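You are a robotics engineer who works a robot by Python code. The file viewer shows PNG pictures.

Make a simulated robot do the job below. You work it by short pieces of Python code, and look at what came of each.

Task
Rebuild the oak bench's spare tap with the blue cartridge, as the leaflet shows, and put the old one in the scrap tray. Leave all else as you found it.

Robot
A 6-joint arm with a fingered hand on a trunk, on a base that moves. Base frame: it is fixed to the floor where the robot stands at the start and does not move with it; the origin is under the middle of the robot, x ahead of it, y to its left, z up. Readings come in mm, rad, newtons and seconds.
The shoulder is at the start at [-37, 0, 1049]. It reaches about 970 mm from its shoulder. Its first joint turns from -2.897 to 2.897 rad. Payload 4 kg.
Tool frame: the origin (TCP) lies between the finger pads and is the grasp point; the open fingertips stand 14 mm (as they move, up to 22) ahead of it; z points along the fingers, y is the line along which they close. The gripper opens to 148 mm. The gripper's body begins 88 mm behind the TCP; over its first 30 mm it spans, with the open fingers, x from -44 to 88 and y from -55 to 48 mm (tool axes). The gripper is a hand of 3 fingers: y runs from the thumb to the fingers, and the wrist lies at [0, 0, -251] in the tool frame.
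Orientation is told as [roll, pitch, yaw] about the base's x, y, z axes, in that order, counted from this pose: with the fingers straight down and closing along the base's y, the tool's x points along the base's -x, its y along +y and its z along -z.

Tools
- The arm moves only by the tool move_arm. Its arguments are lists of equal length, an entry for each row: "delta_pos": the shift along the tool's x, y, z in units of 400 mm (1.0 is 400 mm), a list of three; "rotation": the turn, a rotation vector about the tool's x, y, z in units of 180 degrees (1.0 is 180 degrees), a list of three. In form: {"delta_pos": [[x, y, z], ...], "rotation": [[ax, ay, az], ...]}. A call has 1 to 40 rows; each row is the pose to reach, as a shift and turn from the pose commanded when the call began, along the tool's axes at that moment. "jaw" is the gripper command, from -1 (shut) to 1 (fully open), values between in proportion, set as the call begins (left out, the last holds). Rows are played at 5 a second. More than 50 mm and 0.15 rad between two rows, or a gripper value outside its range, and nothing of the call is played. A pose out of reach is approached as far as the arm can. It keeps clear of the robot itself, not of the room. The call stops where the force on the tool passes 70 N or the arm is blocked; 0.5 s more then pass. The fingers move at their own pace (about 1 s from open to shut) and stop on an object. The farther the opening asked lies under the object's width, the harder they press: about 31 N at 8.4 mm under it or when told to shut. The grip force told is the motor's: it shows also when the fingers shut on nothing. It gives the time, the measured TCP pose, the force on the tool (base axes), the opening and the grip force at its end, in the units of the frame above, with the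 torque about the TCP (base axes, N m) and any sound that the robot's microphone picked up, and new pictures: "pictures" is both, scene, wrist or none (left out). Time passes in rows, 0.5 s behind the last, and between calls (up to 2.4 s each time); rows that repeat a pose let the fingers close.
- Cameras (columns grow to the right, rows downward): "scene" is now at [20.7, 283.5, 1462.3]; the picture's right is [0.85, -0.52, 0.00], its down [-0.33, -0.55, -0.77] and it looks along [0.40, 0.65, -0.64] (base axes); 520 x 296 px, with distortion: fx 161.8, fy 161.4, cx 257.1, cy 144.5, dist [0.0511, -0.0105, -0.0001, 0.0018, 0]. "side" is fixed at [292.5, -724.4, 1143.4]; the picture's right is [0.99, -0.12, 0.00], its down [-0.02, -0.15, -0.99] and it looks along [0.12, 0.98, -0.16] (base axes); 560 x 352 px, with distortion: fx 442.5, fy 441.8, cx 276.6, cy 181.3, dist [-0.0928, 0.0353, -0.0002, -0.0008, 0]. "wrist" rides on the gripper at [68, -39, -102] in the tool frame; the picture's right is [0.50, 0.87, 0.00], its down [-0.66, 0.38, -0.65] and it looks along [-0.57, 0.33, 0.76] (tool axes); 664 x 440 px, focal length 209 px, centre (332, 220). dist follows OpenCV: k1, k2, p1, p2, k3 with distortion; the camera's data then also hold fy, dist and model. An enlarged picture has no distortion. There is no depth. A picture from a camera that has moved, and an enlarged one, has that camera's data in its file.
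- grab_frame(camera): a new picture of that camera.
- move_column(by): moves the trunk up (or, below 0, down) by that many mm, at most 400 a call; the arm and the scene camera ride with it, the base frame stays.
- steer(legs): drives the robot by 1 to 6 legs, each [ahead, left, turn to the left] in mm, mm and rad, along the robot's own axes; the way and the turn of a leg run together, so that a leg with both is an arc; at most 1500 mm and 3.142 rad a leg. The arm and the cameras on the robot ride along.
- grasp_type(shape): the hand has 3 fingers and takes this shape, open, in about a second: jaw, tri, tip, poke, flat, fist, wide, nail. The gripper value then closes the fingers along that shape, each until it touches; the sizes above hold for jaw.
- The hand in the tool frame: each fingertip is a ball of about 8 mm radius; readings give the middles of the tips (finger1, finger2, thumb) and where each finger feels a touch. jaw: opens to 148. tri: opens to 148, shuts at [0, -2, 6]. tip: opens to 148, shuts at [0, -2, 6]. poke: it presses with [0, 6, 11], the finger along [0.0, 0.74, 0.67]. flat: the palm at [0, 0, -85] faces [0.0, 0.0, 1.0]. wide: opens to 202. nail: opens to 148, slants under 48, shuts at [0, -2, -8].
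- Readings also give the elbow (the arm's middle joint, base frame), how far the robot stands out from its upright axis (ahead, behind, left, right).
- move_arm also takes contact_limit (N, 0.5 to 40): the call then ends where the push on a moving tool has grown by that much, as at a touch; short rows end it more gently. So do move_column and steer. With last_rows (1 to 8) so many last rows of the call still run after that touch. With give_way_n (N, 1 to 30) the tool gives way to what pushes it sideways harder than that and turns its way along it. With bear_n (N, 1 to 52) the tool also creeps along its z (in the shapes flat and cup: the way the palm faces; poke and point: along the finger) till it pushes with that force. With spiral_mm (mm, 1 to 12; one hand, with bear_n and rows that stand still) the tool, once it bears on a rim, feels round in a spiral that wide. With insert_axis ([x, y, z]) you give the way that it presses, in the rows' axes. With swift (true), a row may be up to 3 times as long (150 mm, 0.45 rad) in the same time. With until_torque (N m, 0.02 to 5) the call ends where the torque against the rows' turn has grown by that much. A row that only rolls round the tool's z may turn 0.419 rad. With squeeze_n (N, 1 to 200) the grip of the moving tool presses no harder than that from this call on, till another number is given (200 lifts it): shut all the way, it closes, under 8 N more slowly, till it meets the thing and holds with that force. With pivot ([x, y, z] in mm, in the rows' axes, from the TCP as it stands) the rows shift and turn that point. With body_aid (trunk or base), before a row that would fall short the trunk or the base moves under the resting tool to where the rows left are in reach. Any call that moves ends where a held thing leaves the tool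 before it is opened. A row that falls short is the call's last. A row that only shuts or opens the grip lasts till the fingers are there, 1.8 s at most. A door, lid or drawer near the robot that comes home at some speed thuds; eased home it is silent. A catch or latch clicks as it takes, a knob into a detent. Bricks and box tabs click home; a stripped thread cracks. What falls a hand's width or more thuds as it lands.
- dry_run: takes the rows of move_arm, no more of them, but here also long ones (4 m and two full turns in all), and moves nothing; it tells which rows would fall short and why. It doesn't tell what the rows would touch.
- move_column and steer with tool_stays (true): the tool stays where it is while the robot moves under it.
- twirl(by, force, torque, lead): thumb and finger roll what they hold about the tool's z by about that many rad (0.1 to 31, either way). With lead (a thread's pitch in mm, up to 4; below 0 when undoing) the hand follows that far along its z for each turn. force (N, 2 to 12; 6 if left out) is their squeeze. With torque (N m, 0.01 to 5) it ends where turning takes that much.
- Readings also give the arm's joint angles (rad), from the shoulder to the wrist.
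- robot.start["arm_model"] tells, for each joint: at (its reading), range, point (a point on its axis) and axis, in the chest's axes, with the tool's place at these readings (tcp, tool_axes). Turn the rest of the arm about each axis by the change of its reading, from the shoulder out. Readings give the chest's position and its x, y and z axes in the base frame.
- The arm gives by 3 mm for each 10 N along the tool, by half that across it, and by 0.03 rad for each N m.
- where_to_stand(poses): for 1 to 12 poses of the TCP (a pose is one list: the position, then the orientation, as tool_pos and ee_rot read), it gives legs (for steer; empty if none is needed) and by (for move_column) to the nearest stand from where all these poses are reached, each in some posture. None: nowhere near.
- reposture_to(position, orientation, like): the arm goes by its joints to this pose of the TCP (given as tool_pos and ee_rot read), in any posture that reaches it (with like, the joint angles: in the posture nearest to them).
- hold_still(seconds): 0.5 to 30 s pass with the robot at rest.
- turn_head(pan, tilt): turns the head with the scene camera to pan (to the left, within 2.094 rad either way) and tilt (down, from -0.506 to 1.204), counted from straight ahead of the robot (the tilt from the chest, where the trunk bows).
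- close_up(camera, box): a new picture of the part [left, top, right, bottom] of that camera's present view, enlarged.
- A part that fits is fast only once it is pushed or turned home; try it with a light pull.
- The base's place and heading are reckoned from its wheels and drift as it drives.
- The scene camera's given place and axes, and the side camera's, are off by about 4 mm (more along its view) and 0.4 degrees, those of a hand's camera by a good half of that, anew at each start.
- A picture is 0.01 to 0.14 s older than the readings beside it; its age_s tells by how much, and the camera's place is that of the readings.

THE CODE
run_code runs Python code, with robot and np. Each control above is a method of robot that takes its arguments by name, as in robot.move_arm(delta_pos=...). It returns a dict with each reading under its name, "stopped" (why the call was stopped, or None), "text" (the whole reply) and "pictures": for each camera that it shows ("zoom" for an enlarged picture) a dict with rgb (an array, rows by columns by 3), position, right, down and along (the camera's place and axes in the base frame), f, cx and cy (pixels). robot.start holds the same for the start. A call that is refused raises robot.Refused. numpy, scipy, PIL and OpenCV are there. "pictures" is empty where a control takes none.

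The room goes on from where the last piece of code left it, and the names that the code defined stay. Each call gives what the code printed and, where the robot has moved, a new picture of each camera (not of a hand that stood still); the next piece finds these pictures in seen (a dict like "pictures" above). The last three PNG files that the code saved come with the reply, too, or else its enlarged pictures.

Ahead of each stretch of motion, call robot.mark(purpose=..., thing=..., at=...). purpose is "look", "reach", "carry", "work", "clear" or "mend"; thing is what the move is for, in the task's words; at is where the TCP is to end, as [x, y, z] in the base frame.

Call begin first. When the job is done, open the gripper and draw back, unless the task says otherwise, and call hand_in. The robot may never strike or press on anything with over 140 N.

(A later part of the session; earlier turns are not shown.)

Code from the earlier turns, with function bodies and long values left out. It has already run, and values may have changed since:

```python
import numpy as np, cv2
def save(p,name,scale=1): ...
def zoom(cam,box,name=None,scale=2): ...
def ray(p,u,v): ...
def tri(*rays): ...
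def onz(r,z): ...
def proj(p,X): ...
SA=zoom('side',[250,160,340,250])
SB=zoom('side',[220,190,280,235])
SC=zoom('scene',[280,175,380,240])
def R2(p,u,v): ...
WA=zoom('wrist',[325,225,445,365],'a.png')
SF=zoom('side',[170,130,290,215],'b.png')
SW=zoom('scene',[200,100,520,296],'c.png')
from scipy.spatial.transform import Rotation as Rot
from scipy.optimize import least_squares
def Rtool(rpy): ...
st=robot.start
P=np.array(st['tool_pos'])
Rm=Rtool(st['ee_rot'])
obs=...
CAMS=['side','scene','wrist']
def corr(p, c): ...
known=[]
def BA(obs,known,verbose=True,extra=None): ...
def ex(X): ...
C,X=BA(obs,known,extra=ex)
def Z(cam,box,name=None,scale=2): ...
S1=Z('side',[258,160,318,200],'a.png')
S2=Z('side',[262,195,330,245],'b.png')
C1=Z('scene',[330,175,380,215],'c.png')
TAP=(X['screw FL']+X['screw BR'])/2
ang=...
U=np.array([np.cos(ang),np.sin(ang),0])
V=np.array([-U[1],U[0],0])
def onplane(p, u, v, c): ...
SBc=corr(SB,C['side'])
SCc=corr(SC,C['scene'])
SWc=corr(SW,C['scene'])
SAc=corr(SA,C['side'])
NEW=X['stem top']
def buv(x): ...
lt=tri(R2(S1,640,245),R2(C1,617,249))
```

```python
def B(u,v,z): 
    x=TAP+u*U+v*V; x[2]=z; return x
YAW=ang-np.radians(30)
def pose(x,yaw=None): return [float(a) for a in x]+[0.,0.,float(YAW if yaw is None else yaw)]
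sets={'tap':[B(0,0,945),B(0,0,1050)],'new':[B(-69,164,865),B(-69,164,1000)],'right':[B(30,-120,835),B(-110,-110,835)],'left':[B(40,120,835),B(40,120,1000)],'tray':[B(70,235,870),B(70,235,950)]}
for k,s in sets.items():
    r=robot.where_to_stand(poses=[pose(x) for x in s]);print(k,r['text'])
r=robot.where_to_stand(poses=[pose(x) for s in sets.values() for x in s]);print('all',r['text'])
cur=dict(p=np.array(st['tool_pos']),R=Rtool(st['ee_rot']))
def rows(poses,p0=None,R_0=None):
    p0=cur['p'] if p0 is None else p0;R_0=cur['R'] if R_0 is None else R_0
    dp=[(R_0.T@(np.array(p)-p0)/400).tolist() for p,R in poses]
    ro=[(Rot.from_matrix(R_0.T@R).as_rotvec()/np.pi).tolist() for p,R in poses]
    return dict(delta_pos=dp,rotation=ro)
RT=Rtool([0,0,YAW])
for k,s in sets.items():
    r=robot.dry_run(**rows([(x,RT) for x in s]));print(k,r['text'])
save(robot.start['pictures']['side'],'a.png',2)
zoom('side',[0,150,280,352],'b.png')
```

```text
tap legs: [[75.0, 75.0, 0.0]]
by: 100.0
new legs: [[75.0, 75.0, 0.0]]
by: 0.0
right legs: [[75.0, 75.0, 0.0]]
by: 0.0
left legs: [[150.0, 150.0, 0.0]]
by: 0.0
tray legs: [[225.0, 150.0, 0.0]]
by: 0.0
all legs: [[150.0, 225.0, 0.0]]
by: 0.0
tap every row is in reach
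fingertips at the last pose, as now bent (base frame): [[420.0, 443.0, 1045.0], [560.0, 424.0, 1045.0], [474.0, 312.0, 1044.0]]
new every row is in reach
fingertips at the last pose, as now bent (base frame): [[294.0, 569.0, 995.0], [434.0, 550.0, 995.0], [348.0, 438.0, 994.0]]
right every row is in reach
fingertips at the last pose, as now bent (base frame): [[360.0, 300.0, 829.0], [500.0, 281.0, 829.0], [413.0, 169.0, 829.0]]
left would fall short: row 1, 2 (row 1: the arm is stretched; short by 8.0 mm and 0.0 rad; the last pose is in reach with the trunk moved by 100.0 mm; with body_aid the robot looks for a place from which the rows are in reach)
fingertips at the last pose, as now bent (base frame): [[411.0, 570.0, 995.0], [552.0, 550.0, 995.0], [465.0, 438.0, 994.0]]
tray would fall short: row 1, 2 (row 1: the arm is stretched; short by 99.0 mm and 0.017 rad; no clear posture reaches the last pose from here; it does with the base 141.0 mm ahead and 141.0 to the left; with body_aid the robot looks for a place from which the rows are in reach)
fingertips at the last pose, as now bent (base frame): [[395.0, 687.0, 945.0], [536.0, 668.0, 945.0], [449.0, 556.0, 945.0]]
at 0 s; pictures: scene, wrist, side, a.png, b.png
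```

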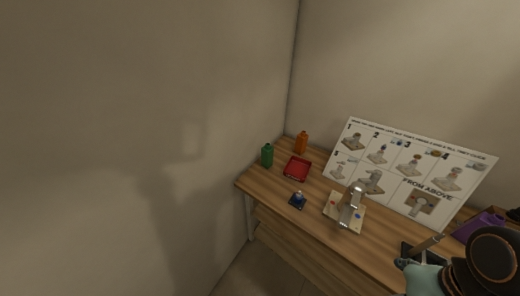

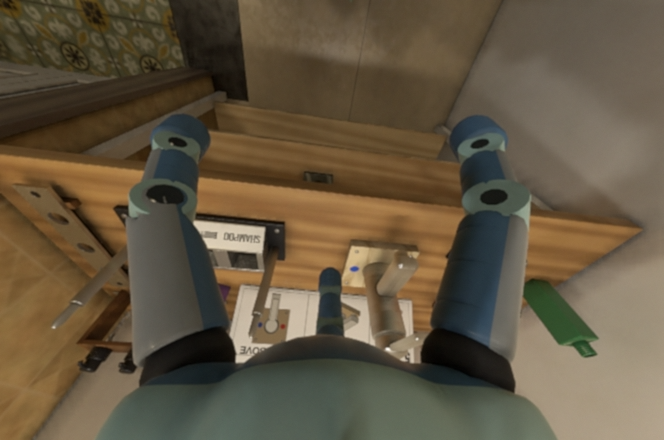

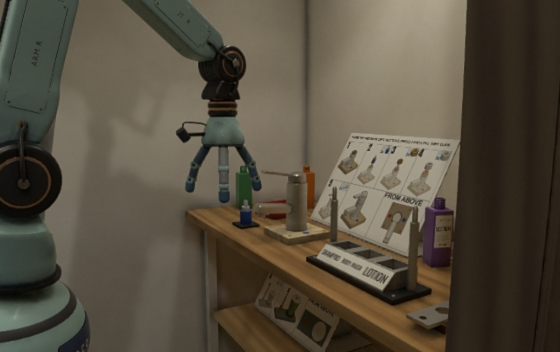

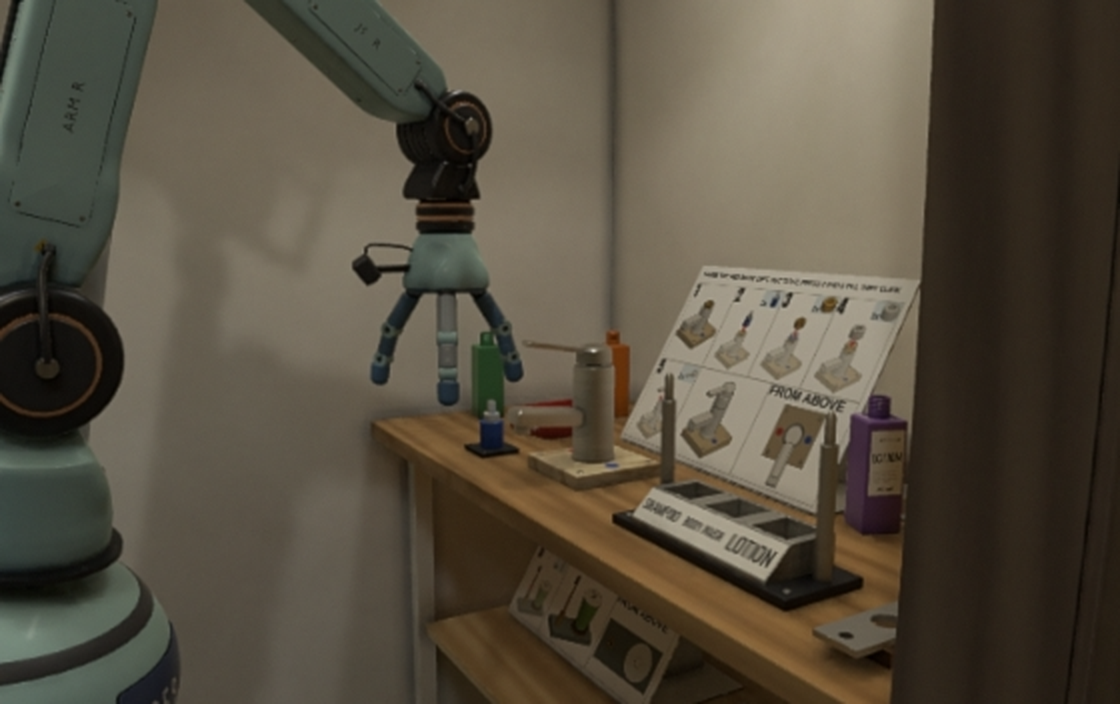

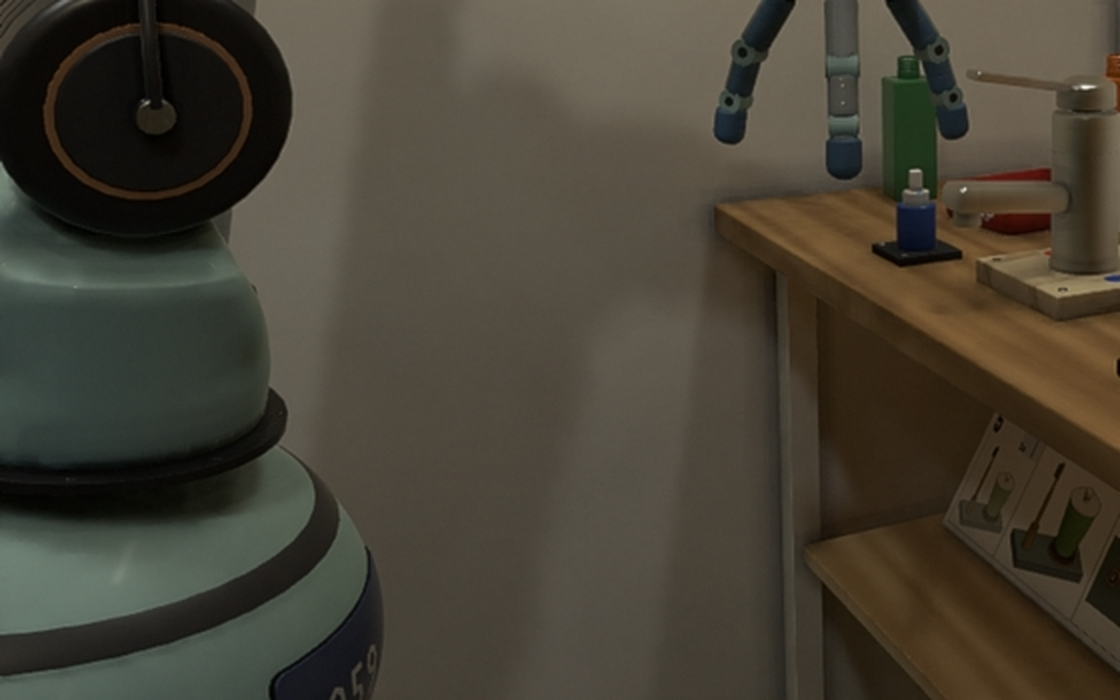

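```python
def tri2d(*rays):
    A=np.zeros((2,2));b=np.zeros(2)
    for o,d in rays:
        d=d[:2]/np.linalg.norm(d[:2]);M=np.eye(2)-np.outer(d,d);A+=M;b+=M@o[:2]
    return np.r_[np.linalg.solve(A,b),0]
print('wall corner',buv(tri2d(R2(S1,869,40),R2(SWc,321,40))))
x=tri(R2(SAc,867,204),R2(SWc,779,402));print('post top',x,buv(x[0]))
T1=Z('scene',[270,145,330,195],'a.png')
T2=Z('scene',[360,215,470,290],'b.png')
print(buv(np.array([0,0,0.])),buv(np.array([20.7,283.5,0.])))
```

```text
wall corner [322.1 453.2   0. ]
post top (array([533.5, 194.7, 986. ]), [0.7508871461421485, 0.7508871461421605]) [ -30.  -201.5  986. ]
[-597.5 -179.6    0. ] [-471.    74.9    0. ]
at 0 s; pictures: a.png, b.png
```

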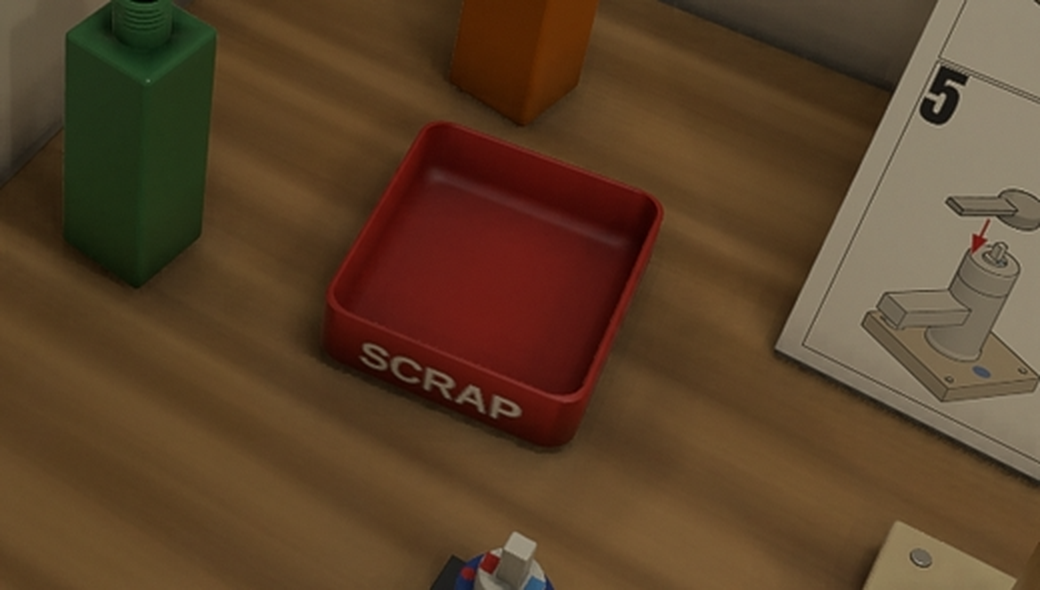

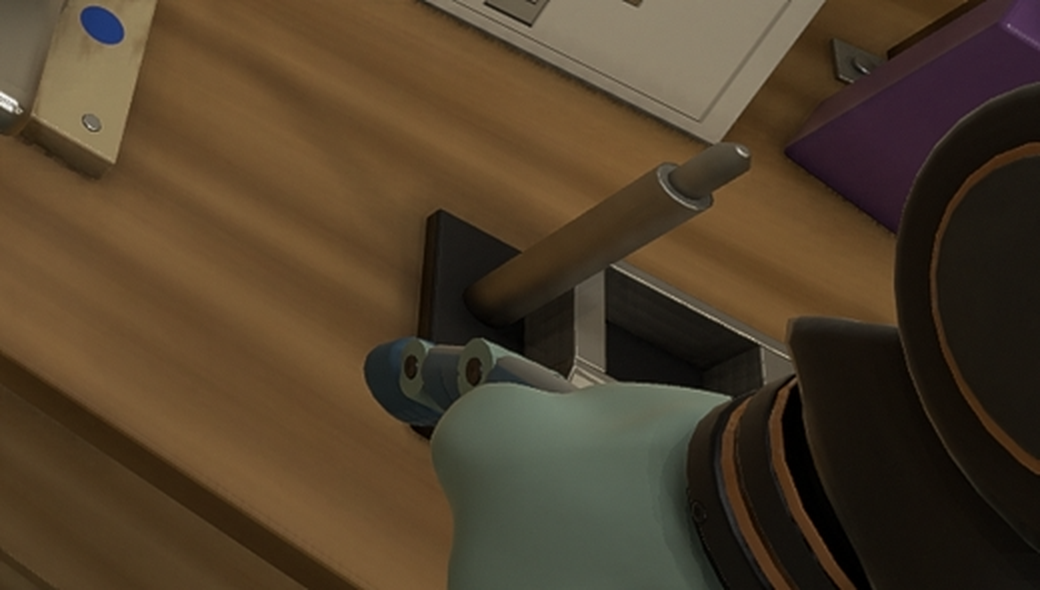

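```python
for k,uv,zz in [('FRbot',(560,447),822),('FLbot',(330,356),822)]:
    print(k,buv(onz(R2(T1,*uv),zz)))
for zz in (850,855):
    print(zz,[buv(onz(R2(T1,*uv),zz)) for uv in [(578,398),(330,298),(436,122),(660,204)]])
robot.mark(purpose='reach',thing="spare tap's lever",at=[285,351,989])
r=robot.steer(legs=[[-10,174,0]])
print(r['text'])
```

```text
FRbot [ 34.6 182.5 822. ]
FLbot [ 20.9 279.4 822. ]
850 [array([ 38.2, 181.9, 850. ]), array([ 25.8, 285.4, 850. ]), array([145.7, 298.1, 850. ]), array([156.7, 196.4, 850. ])]
855 [array([ 34., 181., 855.]), array([ 21.7, 283.7, 855. ]), array([140.6, 296.2, 855. ]), array([151.5, 195.4, 855. ])]
clock: 2.0
tool_pos: [285.0, 354.6, 988.9]
ee_rot: [-0.003, 0.0, 0.0]
force: [-0.4, -0.8, -0.2]
moment: [0.0, 0.02, 0.0]
grip_width: 147.8
grasp_force: 0.1
shape: jaw
fingertips: [[71.2, 41.3, 5.8], [-71.3, 40.9, 6.5], [-0.2, -81.7, 5.9]]
joint angles: [-0.546, -0.047, 0.0, 2.103, -0.117, 0.935, -0.962]
elbow: [34.9, 186.3, 1416.0]
trunk travel left (down, up): [-200.0, 117.0]
robot x, y, heading: [-9.9, 170.0, -0.002]
stands out: [378.0, 309.0, 411.0, 260.0]
chest position: [-77.3, 174.8, 1053.9]
chest axes: [[0.9839, 0.0006, -0.1786], [-0.0008, 1.0, -0.0008], [0.1786, 0.0009, 0.9839]]
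head pan, tilt: [1.025, 0.698]
at 2 s; pictures: scene, wrist, side
```

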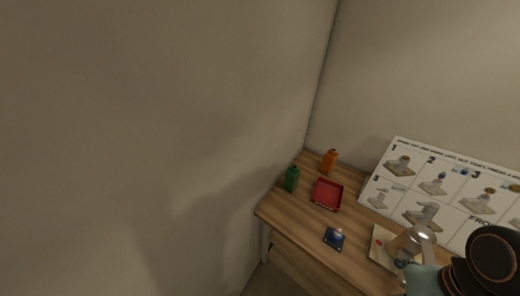

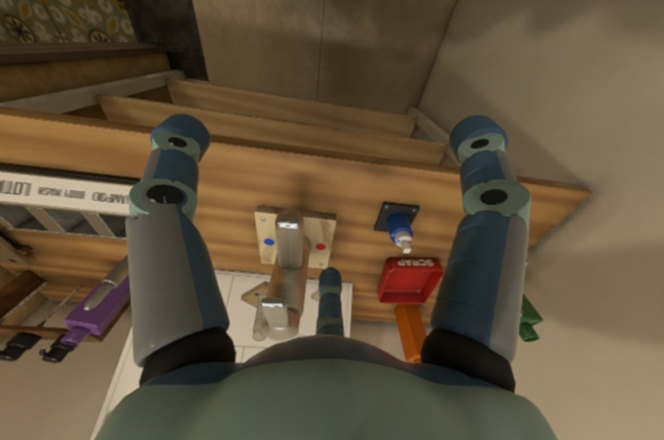

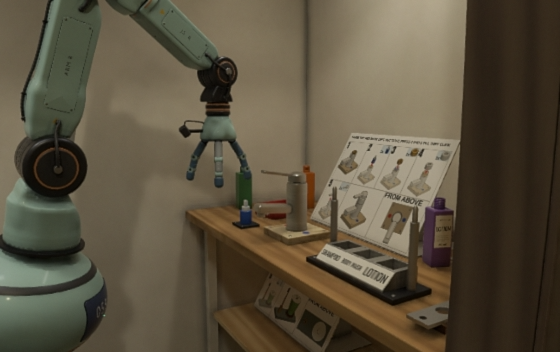

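```python
st1=r
W1=zoom('wrist',[240,195,350,345],'a.png');W2=zoom('wrist',[350,190,460,310],'b.png');SF1=zoom('side',[170,125,270,200],'c.png')
for p in (W1,W2,SF1): print(p['position'],p['f'],p['cx'],p['cy'])
P1=np.array(r['tool_pos']);R1=Rtool(r['ee_rot'])
for t in r['fingertips']:
    x=P1+R1@np.array(t)-[0,0,8]; print(proj(corr(SF1,C['side']),x)*2+.5)
for k in ['blue dot','screw FR','screw FL','screw BR']: print(k,proj(corr(W1,C['wrist']),X[k])*2+.5)
for k in ['stem top','hold screw L','hold screw R','bluemark','bluemark2']: print(k,proj(corr(W2,C['wrist']),X[k])*2+.5)
```

```text
[ 216.5  314.6 1090.1] 612.5 440.5 73.3
[ 216.5  314.6 1090.1] 765.6 64.3 110.0
[ 292.5 -724.4 1143.4] 2050.5 543.7 262.7
[288.1 516.8]
[813.1 510.1]
[550.6 585.6]
blue dot [501.2 276.5]
screw FR [466.5 144.3]
screw FL [847.1 183.7]
screw BR [491.8 383.9]
stem top [668.3 451.9]
hold screw L [726.  156.6]
hold screw R [522.6 133.8]
bluemark [562.1 334.5]
bluemark2 [605.6 380.1]
at 2 s; pictures: a.png, b.png, c.png
```

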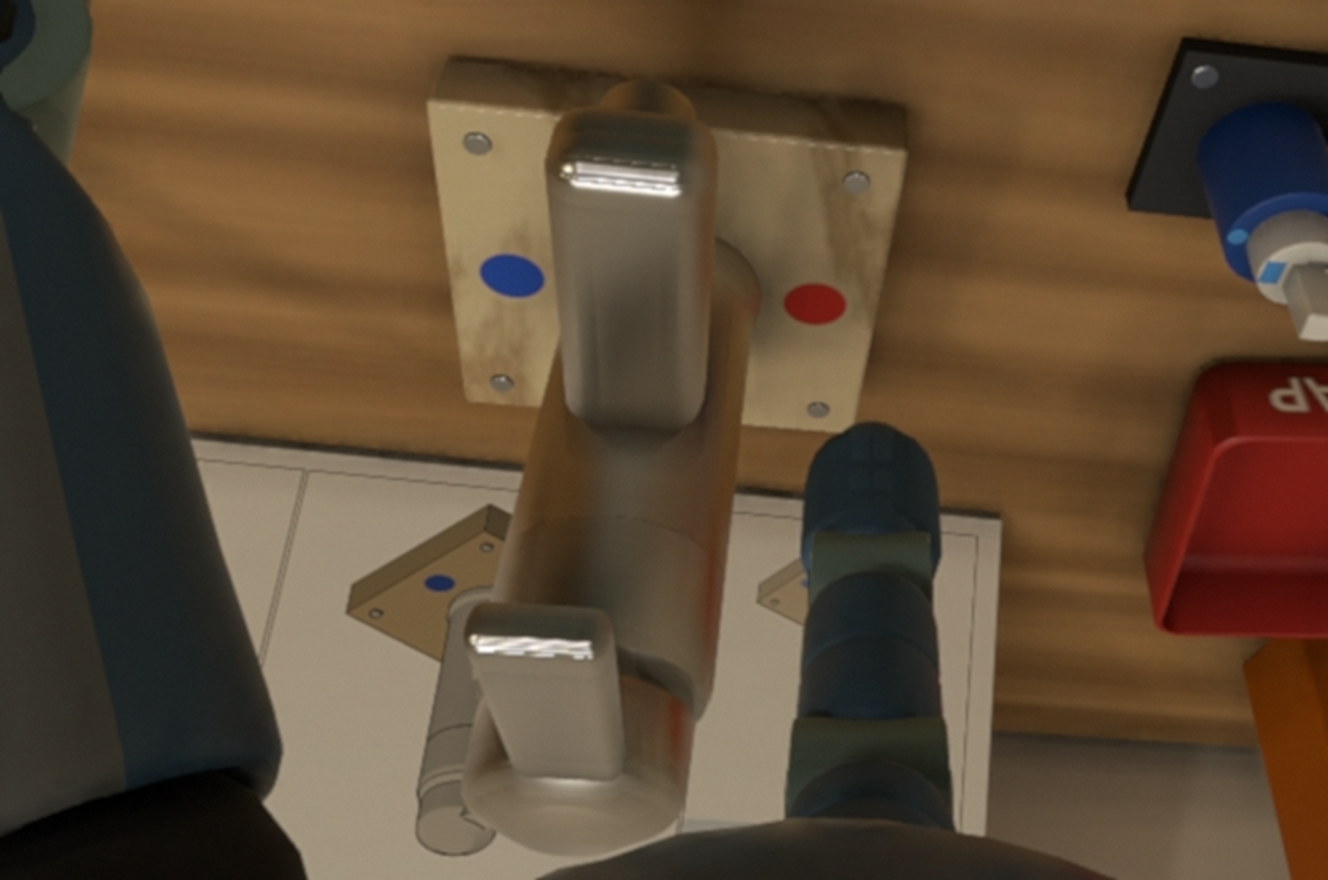

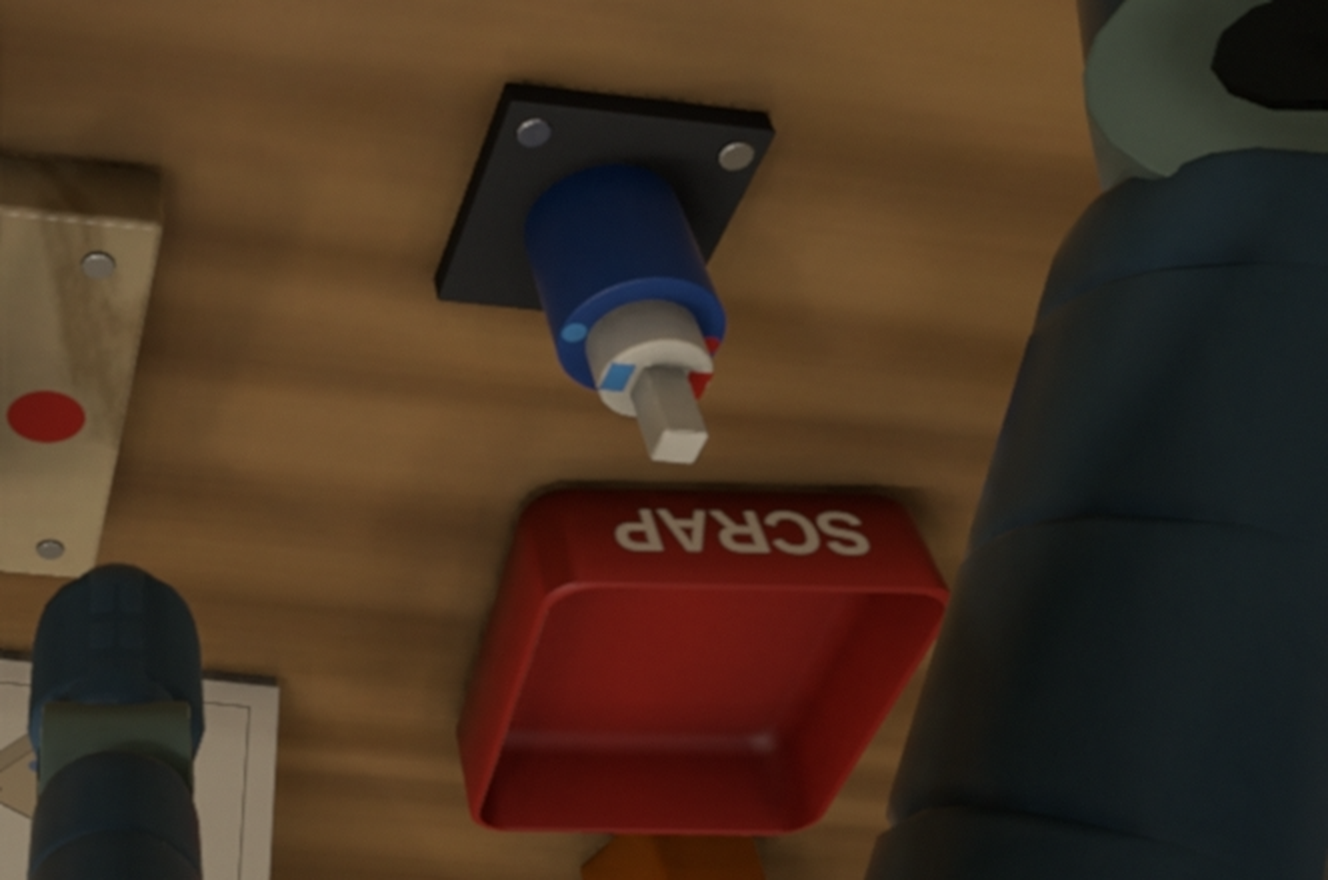

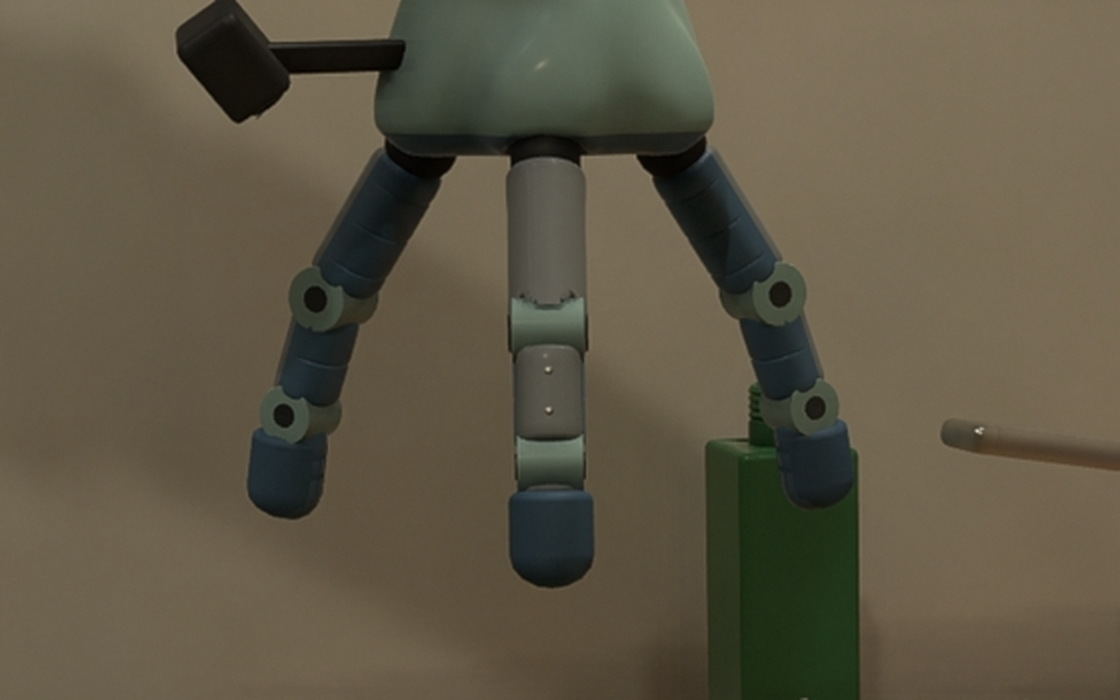

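```python
SC1=zoom('scene',[360,215,445,280],'a.png');SC2=zoom('scene',[312,218,357,258],'b.png')
for k in ['screw FL','corner FL top']: print(k,proj(corr(SC1,C['scene']),X[k])*2+.5)
for k in ['stem top','hold screw L','hold screw R','bluemark','bluemark2']: print(k,proj(corr(SC2,C['scene']),X[k])*2+.5)
```

```text
screw FL [282.7 376.3]
corner FL top [235.7 385.3]
stem top [610. 178.]
hold screw L [392.8 324. ]
hold screw R [592.3 452.6]
bluemark [636.1 276.9]
bluemark2 [623.3 236. ]
at 2 s; pictures: a.png, b.png
```

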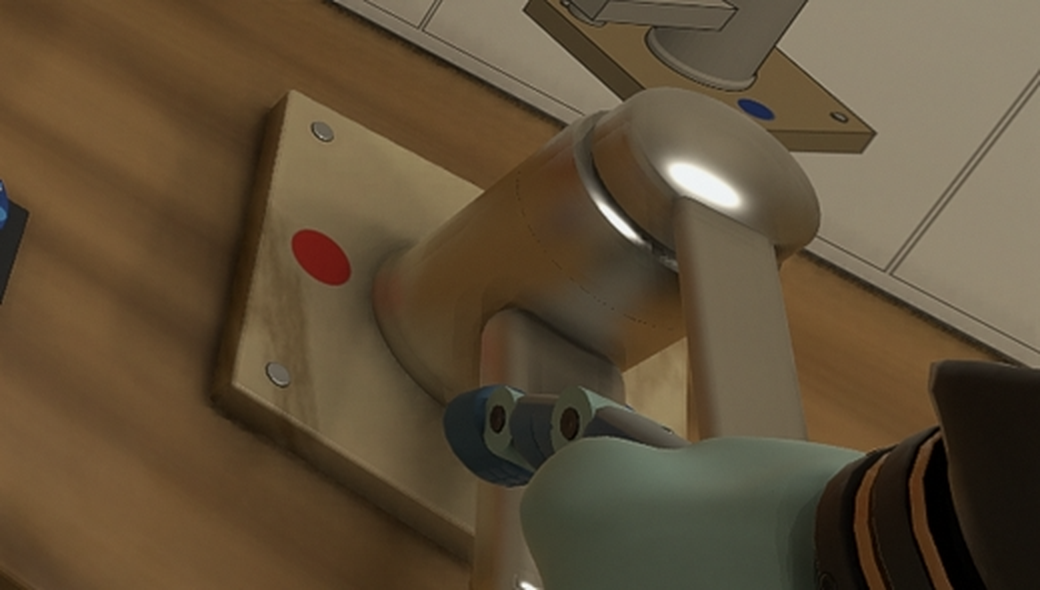

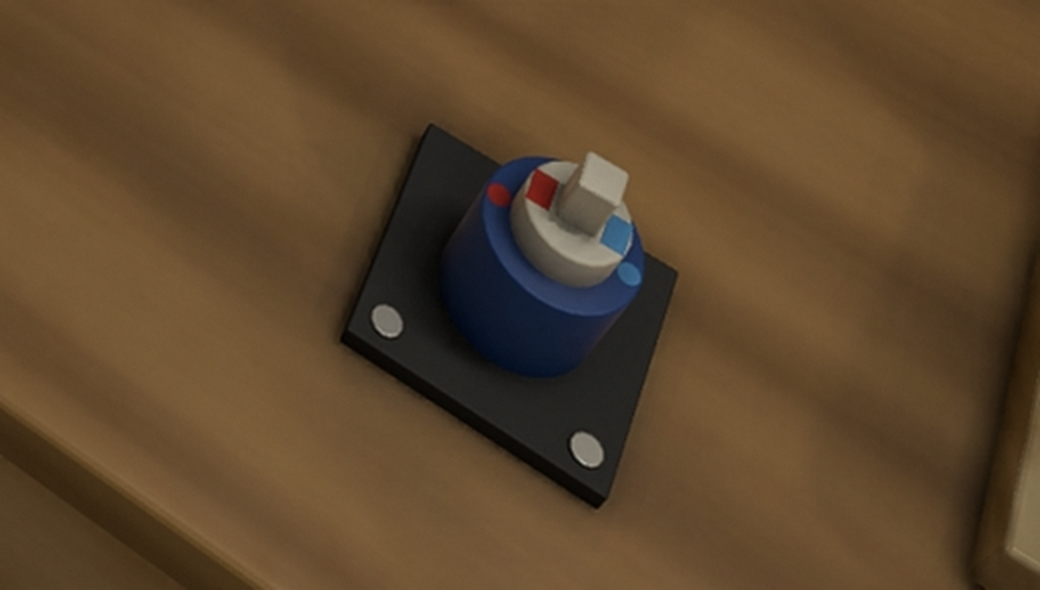

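```python
# observations: (camera, picture, u, v, epoch)
O={k:[a+(0,) for a in o] for k,o in obs.items()}
def add(k,*a): O.setdefault(k,[]).append(tuple(a))
add('blue dot','wrist',W1,512,276,1);add('screw FR','wrist',W1,477,143,1);add('screw FL','wrist',W1,857,182,1);add('screw BR','wrist',W1,501,382,1)
add('screw FL','scene',SC1,277,374,1)
add('screw BL','wrist',W1,818,409,1);add('screw BL','scene',SC1,322,131,1);add('screw BL','scene',SC,568,163,0)
add('red dot','wrist',W1,815,303,1);add('red dot','scene',SC1,321,257,1);add('red dot','scene',SC,549,251,0)
add('leaf BL','wrist',W1,1000,519,1)
add('stem top','wrist',W2,678,446,1);add('stem top','scene',SC2,604,178,1)
add('hold screw L','wrist',W2,736,156,1);add('hold screw R','wrist',W2,533,132,1);add('hold screw L','scene',SC2,387,321,1);add('hold screw R','scene',SC2,586,449,1)
add('bluemark','wrist',W2,574,332,1);add('bluemark','scene',SC2,629,274,1);add('bluemark2','wrist',W2,617,377,1);add('bluemark2','scene',SC2,617,235,1)
add('redmark','scene',SC2,498,194,1);add('redmark','scene',SC,218,176,0)
KN=[(a,b+(0,),c) for a,b,c in known]
for t,uv in zip(st1['fingertips'],[(286,519),(818,508),(551,587)]):
    KN.append((P1+R1@np.array(t)-[0,0,8.],('side',SF1)+uv+(1,),3.0))
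def shift(p,T):
    Rz=Rot.from_rotvec([0,0,T[2]]).as_matrix();q=dict(p)
    q['position']=Rz@np.array(p['position'],float)+[T[0],T[1],0]
    for k in('right','down','along'):q[k]=Rz@np.array(p[k],float)
    return q
def cam(c,p,ep,C,T):
    q=corr(p,C[c])
    return shift(q,T) if (ep==0 or c=='side') else q
def BA2(O,KN,verbose=True):
    names=list(O)
    X0=[tri(*[R2(*a[1:4]) for a in O[k]])[0] for k in names]
    sd={'side':[3,3,5,.005,.005,.005],'scene':[3,3,5,.005,.005,.005],'wrist':[1.7,1.7,3,.003,.003,.003]}
    def res(x):
        C={c:x[6*i:6*i+6] for i,c in enumerate(CAMS)};T=x[18:21];Xs=x[21:].reshape(-1,3);r=list(T/[5,5,.005]);cache={}
        def cc(a):
            key=(id(a[1]),a[4])
            if key not in cache: cache[key]=cam(a[0],a[1],a[4],C,T)
            return cache[key]
        for c in CAMS: r+=list(C[c]/sd[c])
        for k,Xi in zip(names,Xs):
            for a in O[k]: r+=list((proj(cc(a),Xi)*2+.5-a[2:4])/1.5)
        for Xi,a,s in KN:
            if a[4]==0: Xi=Rot.from_rotvec([0,0,T[2]]).apply(Xi)+[T[0],T[1],0]
            r+=list((proj(cc(a),Xi)*2+.5-a[2:4])/s)
        D=dict(zip(names,Xs));r+=ex(D)+[(D['screw BL'][2]-D['screw FR'][2])/.2,(D['redmark'][2]-D['bluemark'][2])/.2]
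        return np.array(r)
    s=least_squares(res,np.r_[np.zeros(21),np.ravel(X0)],x_scale=np.r_[[1,1,1,.001,.001,.001]*3,1,1,.001,np.ones(3*len(names))])
    C={c:s.x[6*i:6*i+6] for i,c in enumerate(CAMS)};T=s.x[18:21];X=dict(zip(names,s.x[21:].reshape(-1,3)))
    sg=np.sqrt(np.diag(np.linalg.inv(s.jac.T@s.jac)))[21:].reshape(-1,3)
    if verbose:
        print('cost',s.cost,len(s.fun));print({k:(v*[1,1,1,1e3,1e3,1e3]) for k,v in C.items()},T*[1,1,1e3])
        for k,g in zip(names,sg): print(k,X[k],g)
    return C,T,X
C,T,X=BA2(O,KN)
def setframe():
    global TAP,ang,U,V,YAW,RT
    TAP=np.mean([X['screw '+k] for k in('FL','FR','BL','BR')],0)
    a=(X['screw BL']+X['screw BR']-X['screw FL']-X['screw FR']);b=(X['screw FL']+X['screw BL']-X['screw FR']-X['screw BR'])
    ang=(np.arctan2(a[1],a[0])+np.arctan2(b[1],b[0])-np.pi/2)/2
    U=np.array([np.cos(ang),np.sin(ang),0]);V=np.array([-U[1],U[0],0]);YAW=ang-np.radians(30);RT=Rtool([0,0,YAW])
    print('TAP',TAP,np.degrees(ang))
setframe()
print([ (k,buv(X[k])) for k in ('stem top','bluemark','redmark')])
```

```text
cost 22.896620399158774 158
{'side': array([1. , 0.4, 3. , 2.3, 3.5, 0.8]), 'scene': array([-1.3,  4.2,  6.8, -2.8,  0.5,  5.6]), 'wrist': array([ 0.4,  1. , -2.7,  4.1,  1.2, -3.4])} [0.1 0.5 3. ]
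blue dot [500.8 352.4 841.5] [1.  1.9 1. ]
screw FR [455.9 327.2 841.4] [0.9 1.8 1. ]
screw FL [416.3 422.5 841.3] [0.8 1.9 1. ]
screw BR [550.9 366.2 841.4] [1.2 2.  1. ]
corner FR top [449.4 310.9 840.2] [0.9 1.8 1. ]
corner FR bot [448.7 310.9 823.1] [0.9 1.8 1. ]
corner FL top [400.9 429.4 839.5] [0.8 2.  1. ]
leaf BL [554.5 564.3 825.8] [1.4 2.6 1.3]
stem top [357.5 519.4 895.9] [0.7 2.  0.8]
hold screw L [327.5 531.8 829.5] [0.7 2.1 0.9]
hold screw R [345.  489.7 829.4] [0.7 2.  0.9]
bluemark [362.9 506.  866.5] [0.7 2.  0.9]
bluemark2 [360.5 511.8 878.3] [0.7 2.  0.8]
green top [363.5 759.9 965.3] [1.3 4.5 1.3]
screw BL [511.3 461.5 841.4] [1.1 2.1 1. ]
red dot [465.9 435.9 841.6] [1.4 2.  1.6]
redmark [351.8 532.8 866.5] [0.8 2.1 0.9]
TAP [483.6 394.4 841.4] 22.44145816799501
[('stem top', array([-68.9, 163.7, 895.9])), ('bluemark', array([-69. , 149.3, 866.5])), ('redmark', array([-69. , 178.3, 866.5]))]
at 2 s; pictures: none, as the robot has not moved
```

```python
from scipy.spatial.transform import Slerp
last=st1
def upd(r,show=True):
    global last
    last=r;cur['p']=np.array(r['tool_pos'],float);cur['R']=Rtool(r['ee_rot'])
    if show:
        L=[l for l in r['text'].split('\n') if not l.startswith(('elbow','trunk travel','robot x','stands out','chest','head pan','shape'))]
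        print('\n'.join(L));print('  bench uvz',buv(cur['p']),'dyaw deg',round(float(np.degrees(r['ee_rot'][2]-YAW)),1))
    return r
upd(st1,False)
def J(w): return float(np.clip(w/74-1,-1,1))
def rounded(pts,rad):
    pts=[np.array(p,float) for p in pts];out=[pts[0]]
    for a,b,c in zip(pts,pts[1:],pts[2:]):
        la,lc=np.linalg.norm(a-b),np.linalg.norm(c-b)
        ra=min(rad,la*(1 if a is pts[0] else .5));rc=min(rad,lc*(1 if c is pts[-1] else .5))
        p,q=b+(a-b)/la*ra,b+(c-b)/lc*rc
        out+=[(1-t)**2*p+2*t*(1-t)*b+t*t*q for t in np.linspace(0,1,20)]
    out.append(pts[-1]);return np.array(out)
def path(wps,R=None,step=30,rad=35,nmin=2,rstep=.12,rspan=(0,1)):
    pts=rounded([cur['p']]+list(wps),rad);s=np.r_[0,np.cumsum(np.linalg.norm(np.diff(pts,axis=0),axis=1))]
    R=RT if R is None else R
    rv=Rot.from_matrix(cur['R'].T@R).as_rotvec()
    n=max(nmin,int(np.ceil(1.3*s[-1]/step)),int(np.ceil(1.3*np.linalg.norm(rv)/rstep/(rspan[1]-rspan[0]))))
    t=np.arange(1,n+1)/n;e=.4*t+.6*(3*t*t-2*t**3)
    out=[]
    for f in e:
        p=np.array([np.interp(f*s[-1],s,pts[:,i]) for i in range(3)])
        g=np.clip((f-rspan[0])/(rspan[1]-rspan[0]),0,1)
        out.append((p,cur['R']@Rot.from_rotvec(rv*g).as_matrix()))
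    return out
def go(wps,R=None,step=30,rad=35,nmin=2,rspan=(0,1),hold=0,**kw):
    ps=path(wps,R,step,rad,nmin,rspan=rspan);ps+=[ps[-1]]*hold
    return upd(robot.move_arm(**rows(ps),**kw))
def fix(p,c): return cam(c,p,1,C,T)
def Z(c,box,name=None,scale=2): return fix(zoom(c,box,name,scale),c)
robot.mark(purpose='reach',thing="spare tap's lever",at=B(0,0,990).tolist())
w=[cur['p']+np.array([20,3,62]),B(0,0,1051),B(0,0,1025)]
print(robot.dry_run(**rows(path(w)))['text'])
r=go(w,jaw=J(76),step=35)
```

```text
every row is in reach
fingertips at the last pose, as now bent (base frame): [[419.0, 442.0, 1020.0], [560.0, 423.0, 1020.0], [473.0, 311.0, 1020.0]]
clock: 4.6
tool_pos: [484.4, 392.4, 1025.7]
ee_rot: [0.004, -0.003, -0.126]
force: [0.9, -0.2, -0.2]
moment: [-0.01, -0.03, 0.0]
grip_width: 74.8
grasp_force: 0.1
fingertips: [[38.8, 22.8, 5.5], [-39.1, 23.3, 5.8], [0.1, -45.2, 5.5]]
joint angles: [-0.424, 0.401, 0.0, 1.309, -0.075, 1.265, -1.004]
joints allow a turn about the tool's z of: [4.014, -1.92]
  bench uvz [  -0.    -2.1 1025.7] dyaw deg 0.3
at 5 s; pictures: scene, wrist, side
```

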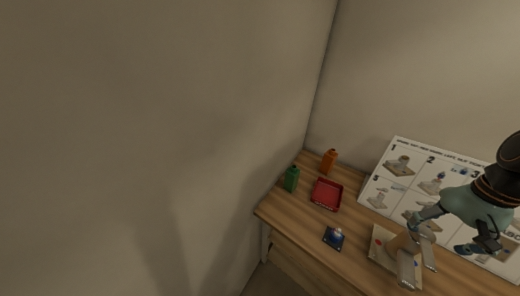

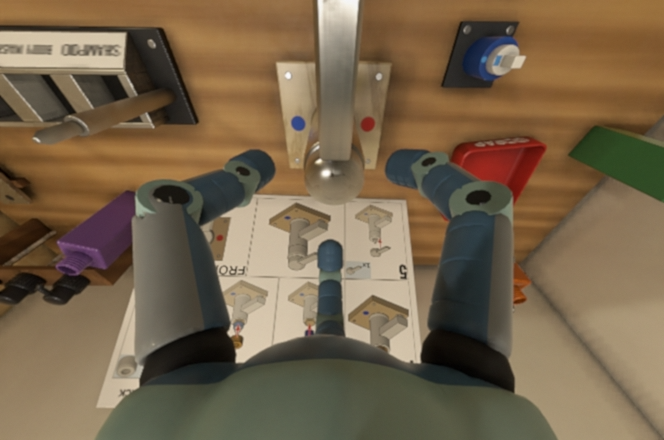

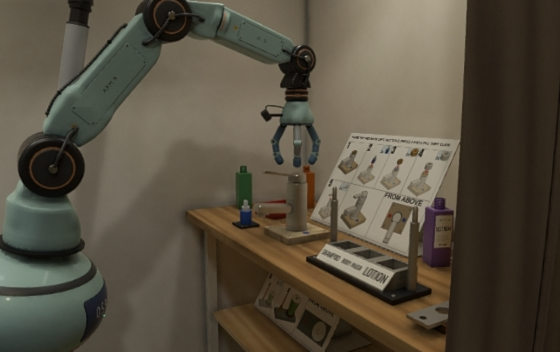

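```python
st2=last
W3=zoom('wrist',[235,50,435,215],'a.png');SF2=zoom('side',[262,128,332,190],'b.png');W4=zoom('wrist',[430,10,540,100],'c.png')
for k in ['blue dot','red dot','screw FR','screw FL','screw BR','screw BL']: print(k,proj(fix(W3,'wrist'),X[k])*2+.5)
for k in ['stem top','hold screw L','hold screw R','bluemark','bluemark2']: print(k,proj(fix(W4,'wrist'),X[k])*2+.5)
for t in last['fingertips']:
    x=cur['p']+cur['R']@np.array(t)-[0,0,8]; print(proj(fix(SF2,'side'),x)*2+.5)
print(proj(fix(W3,'wrist'),B(0,0,985))*2+.5,proj(fix(SF2,'side'),B(0,0,993.5))*2+.5)
```

```text
blue dot [466.6 380. ]
red dot [838.6 381.6]
screw FR [414.2 123.6]
screw FL [897.9 127.6]
screw BR [461.8 580.8]
screw BL [839.  582.8]
stem top [986.  478.7]
hold screw L [908.3 171.7]
hold screw R [488.4 167.4]
bluemark [651.1 455.7]
bluemark2 [782.3 464.3]
[392.1 399.6]
[727.  399.7]
[570.9 435.3]
[656.2 673.9] [557.5 491.1]
at 5 s; pictures: a.png, b.png, c.png
```

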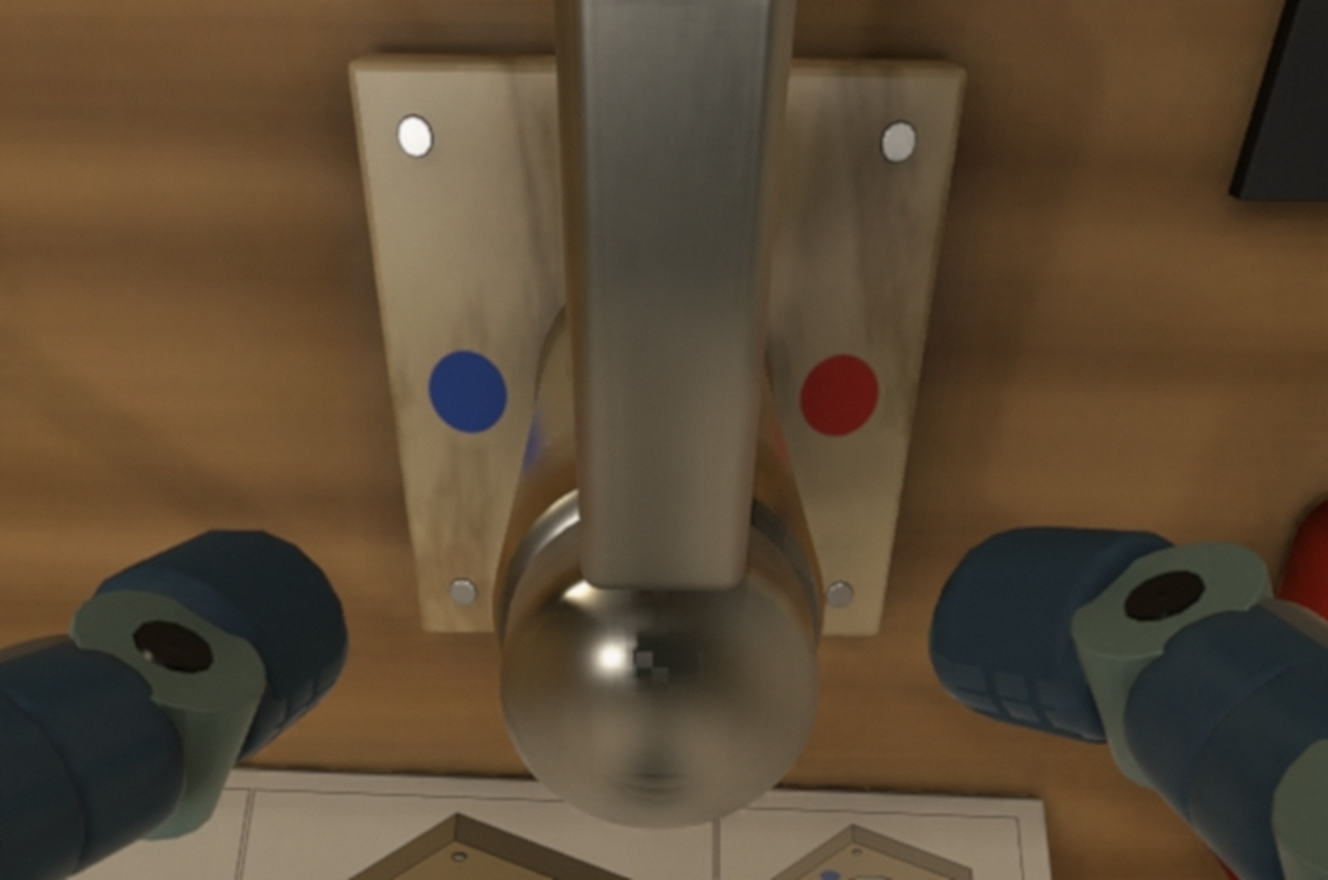

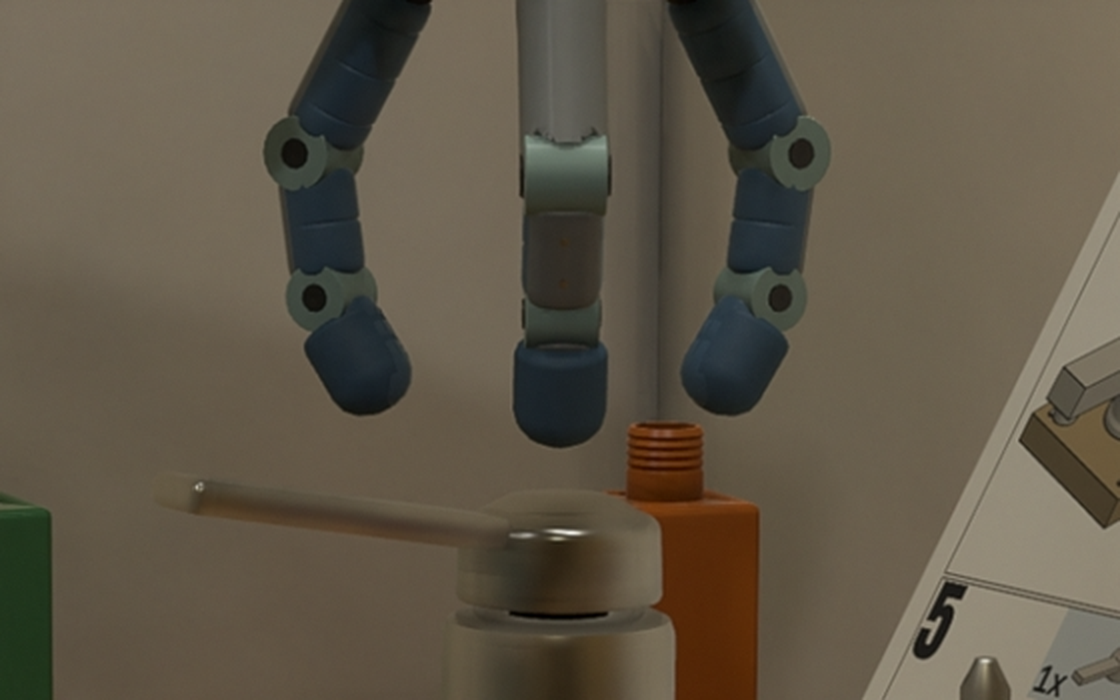

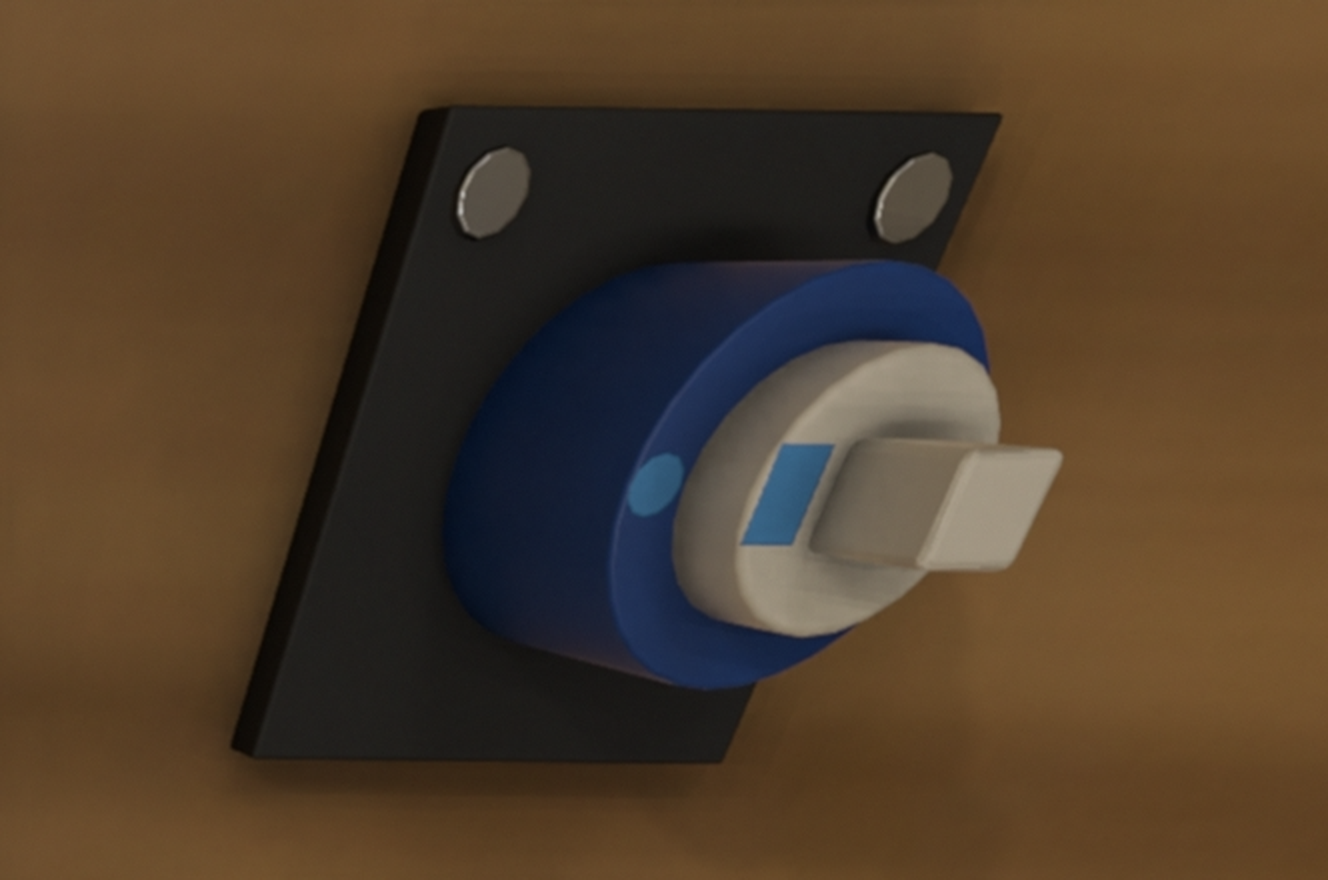

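```python
robot.mark(purpose='reach',thing="spare tap's lever",at=B(3.2,0.5,983.5).tolist())
r=go([B(3.2,0.5,1008),B(3.2,0.5,983.5)],jaw=J(66),step=14,rad=12)
def grip(jaw,n=1,**kw):
    return upd(robot.move_arm(delta_pos=[[0,0,0]]*n,rotation=[[0,0,0]]*n,jaw=jaw,**kw))
def circ():
    t=np.array(last['fingertips'],float);A=np.c_[2*t[:,:2],np.ones(3)];s=np.linalg.solve(A,(t[:,:2]**2).sum(1))
    c=np.r_[s[:2],t[:,2].mean()];rad=np.sqrt(s[2]+s[:2]@s[:2]);w=cur['p']+cur['R']@c
    print('tips circle: tool',c,'dia',round(2*(rad-8),1),'bench',buv(w));return c,w
if not r['stopped']:
    r=grip(-1);circ()
    zoom('side',[262,140,332,200],'a.png')
```

```text
clock: 5.9
tool_pos: [484.7, 394.5, 983.5]
ee_rot: [-0.005, 0.002, -0.134]
force: [-0.1, 0.0, -0.1]
moment: [0.01, 0.01, 0.01]
grip_width: 65.4
grasp_force: 0.1
fingertips: [[34.4, 20.2, 5.6], [-34.7, 20.6, 5.1], [-0.2, -41.4, 6.3]]
joint angles: [-0.426, 0.445, 0.0, 1.36, -0.084, 1.178, -0.984]
joints allow a turn about the tool's z of: [3.84, -1.92]
  bench uvz [  1.1  -0.3 983.5] dyaw deg -0.1
clock: 8.3
tool_pos: [486.4, 395.8, 982.1]
ee_rot: [-0.003, 0.002, -0.134]
force: [2.0, -1.8, -0.5]
mean force: [0.52, -0.2, 0.05]
moment: [0.06, 0.0, -0.01]
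grip_width: 40.8
grasp_force: 30.9
fingertips: [[23.1, 13.5, 4.6], [-25.3, 14.3, 5.6], [-0.4, -25.9, 4.9]]
touch: [[19.2, 12.4, 4.8], [-21.7, 12.6, 5.8], [0.0, -23.0, 5.0]]
joint angles: [-0.426, 0.443, 0.0, 1.365, -0.082, 1.175, -0.984]
joints allow a turn about the tool's z of: [3.84, -1.92]
  bench uvz [  3.1   0.3 982.1] dyaw deg -0.1
tips circle: tool [-1.3  1.3  5. ] dia 38.5 bench [  4.9   0.8 977.1]
at 8 s; pictures: scene, wrist, side, a.png
```

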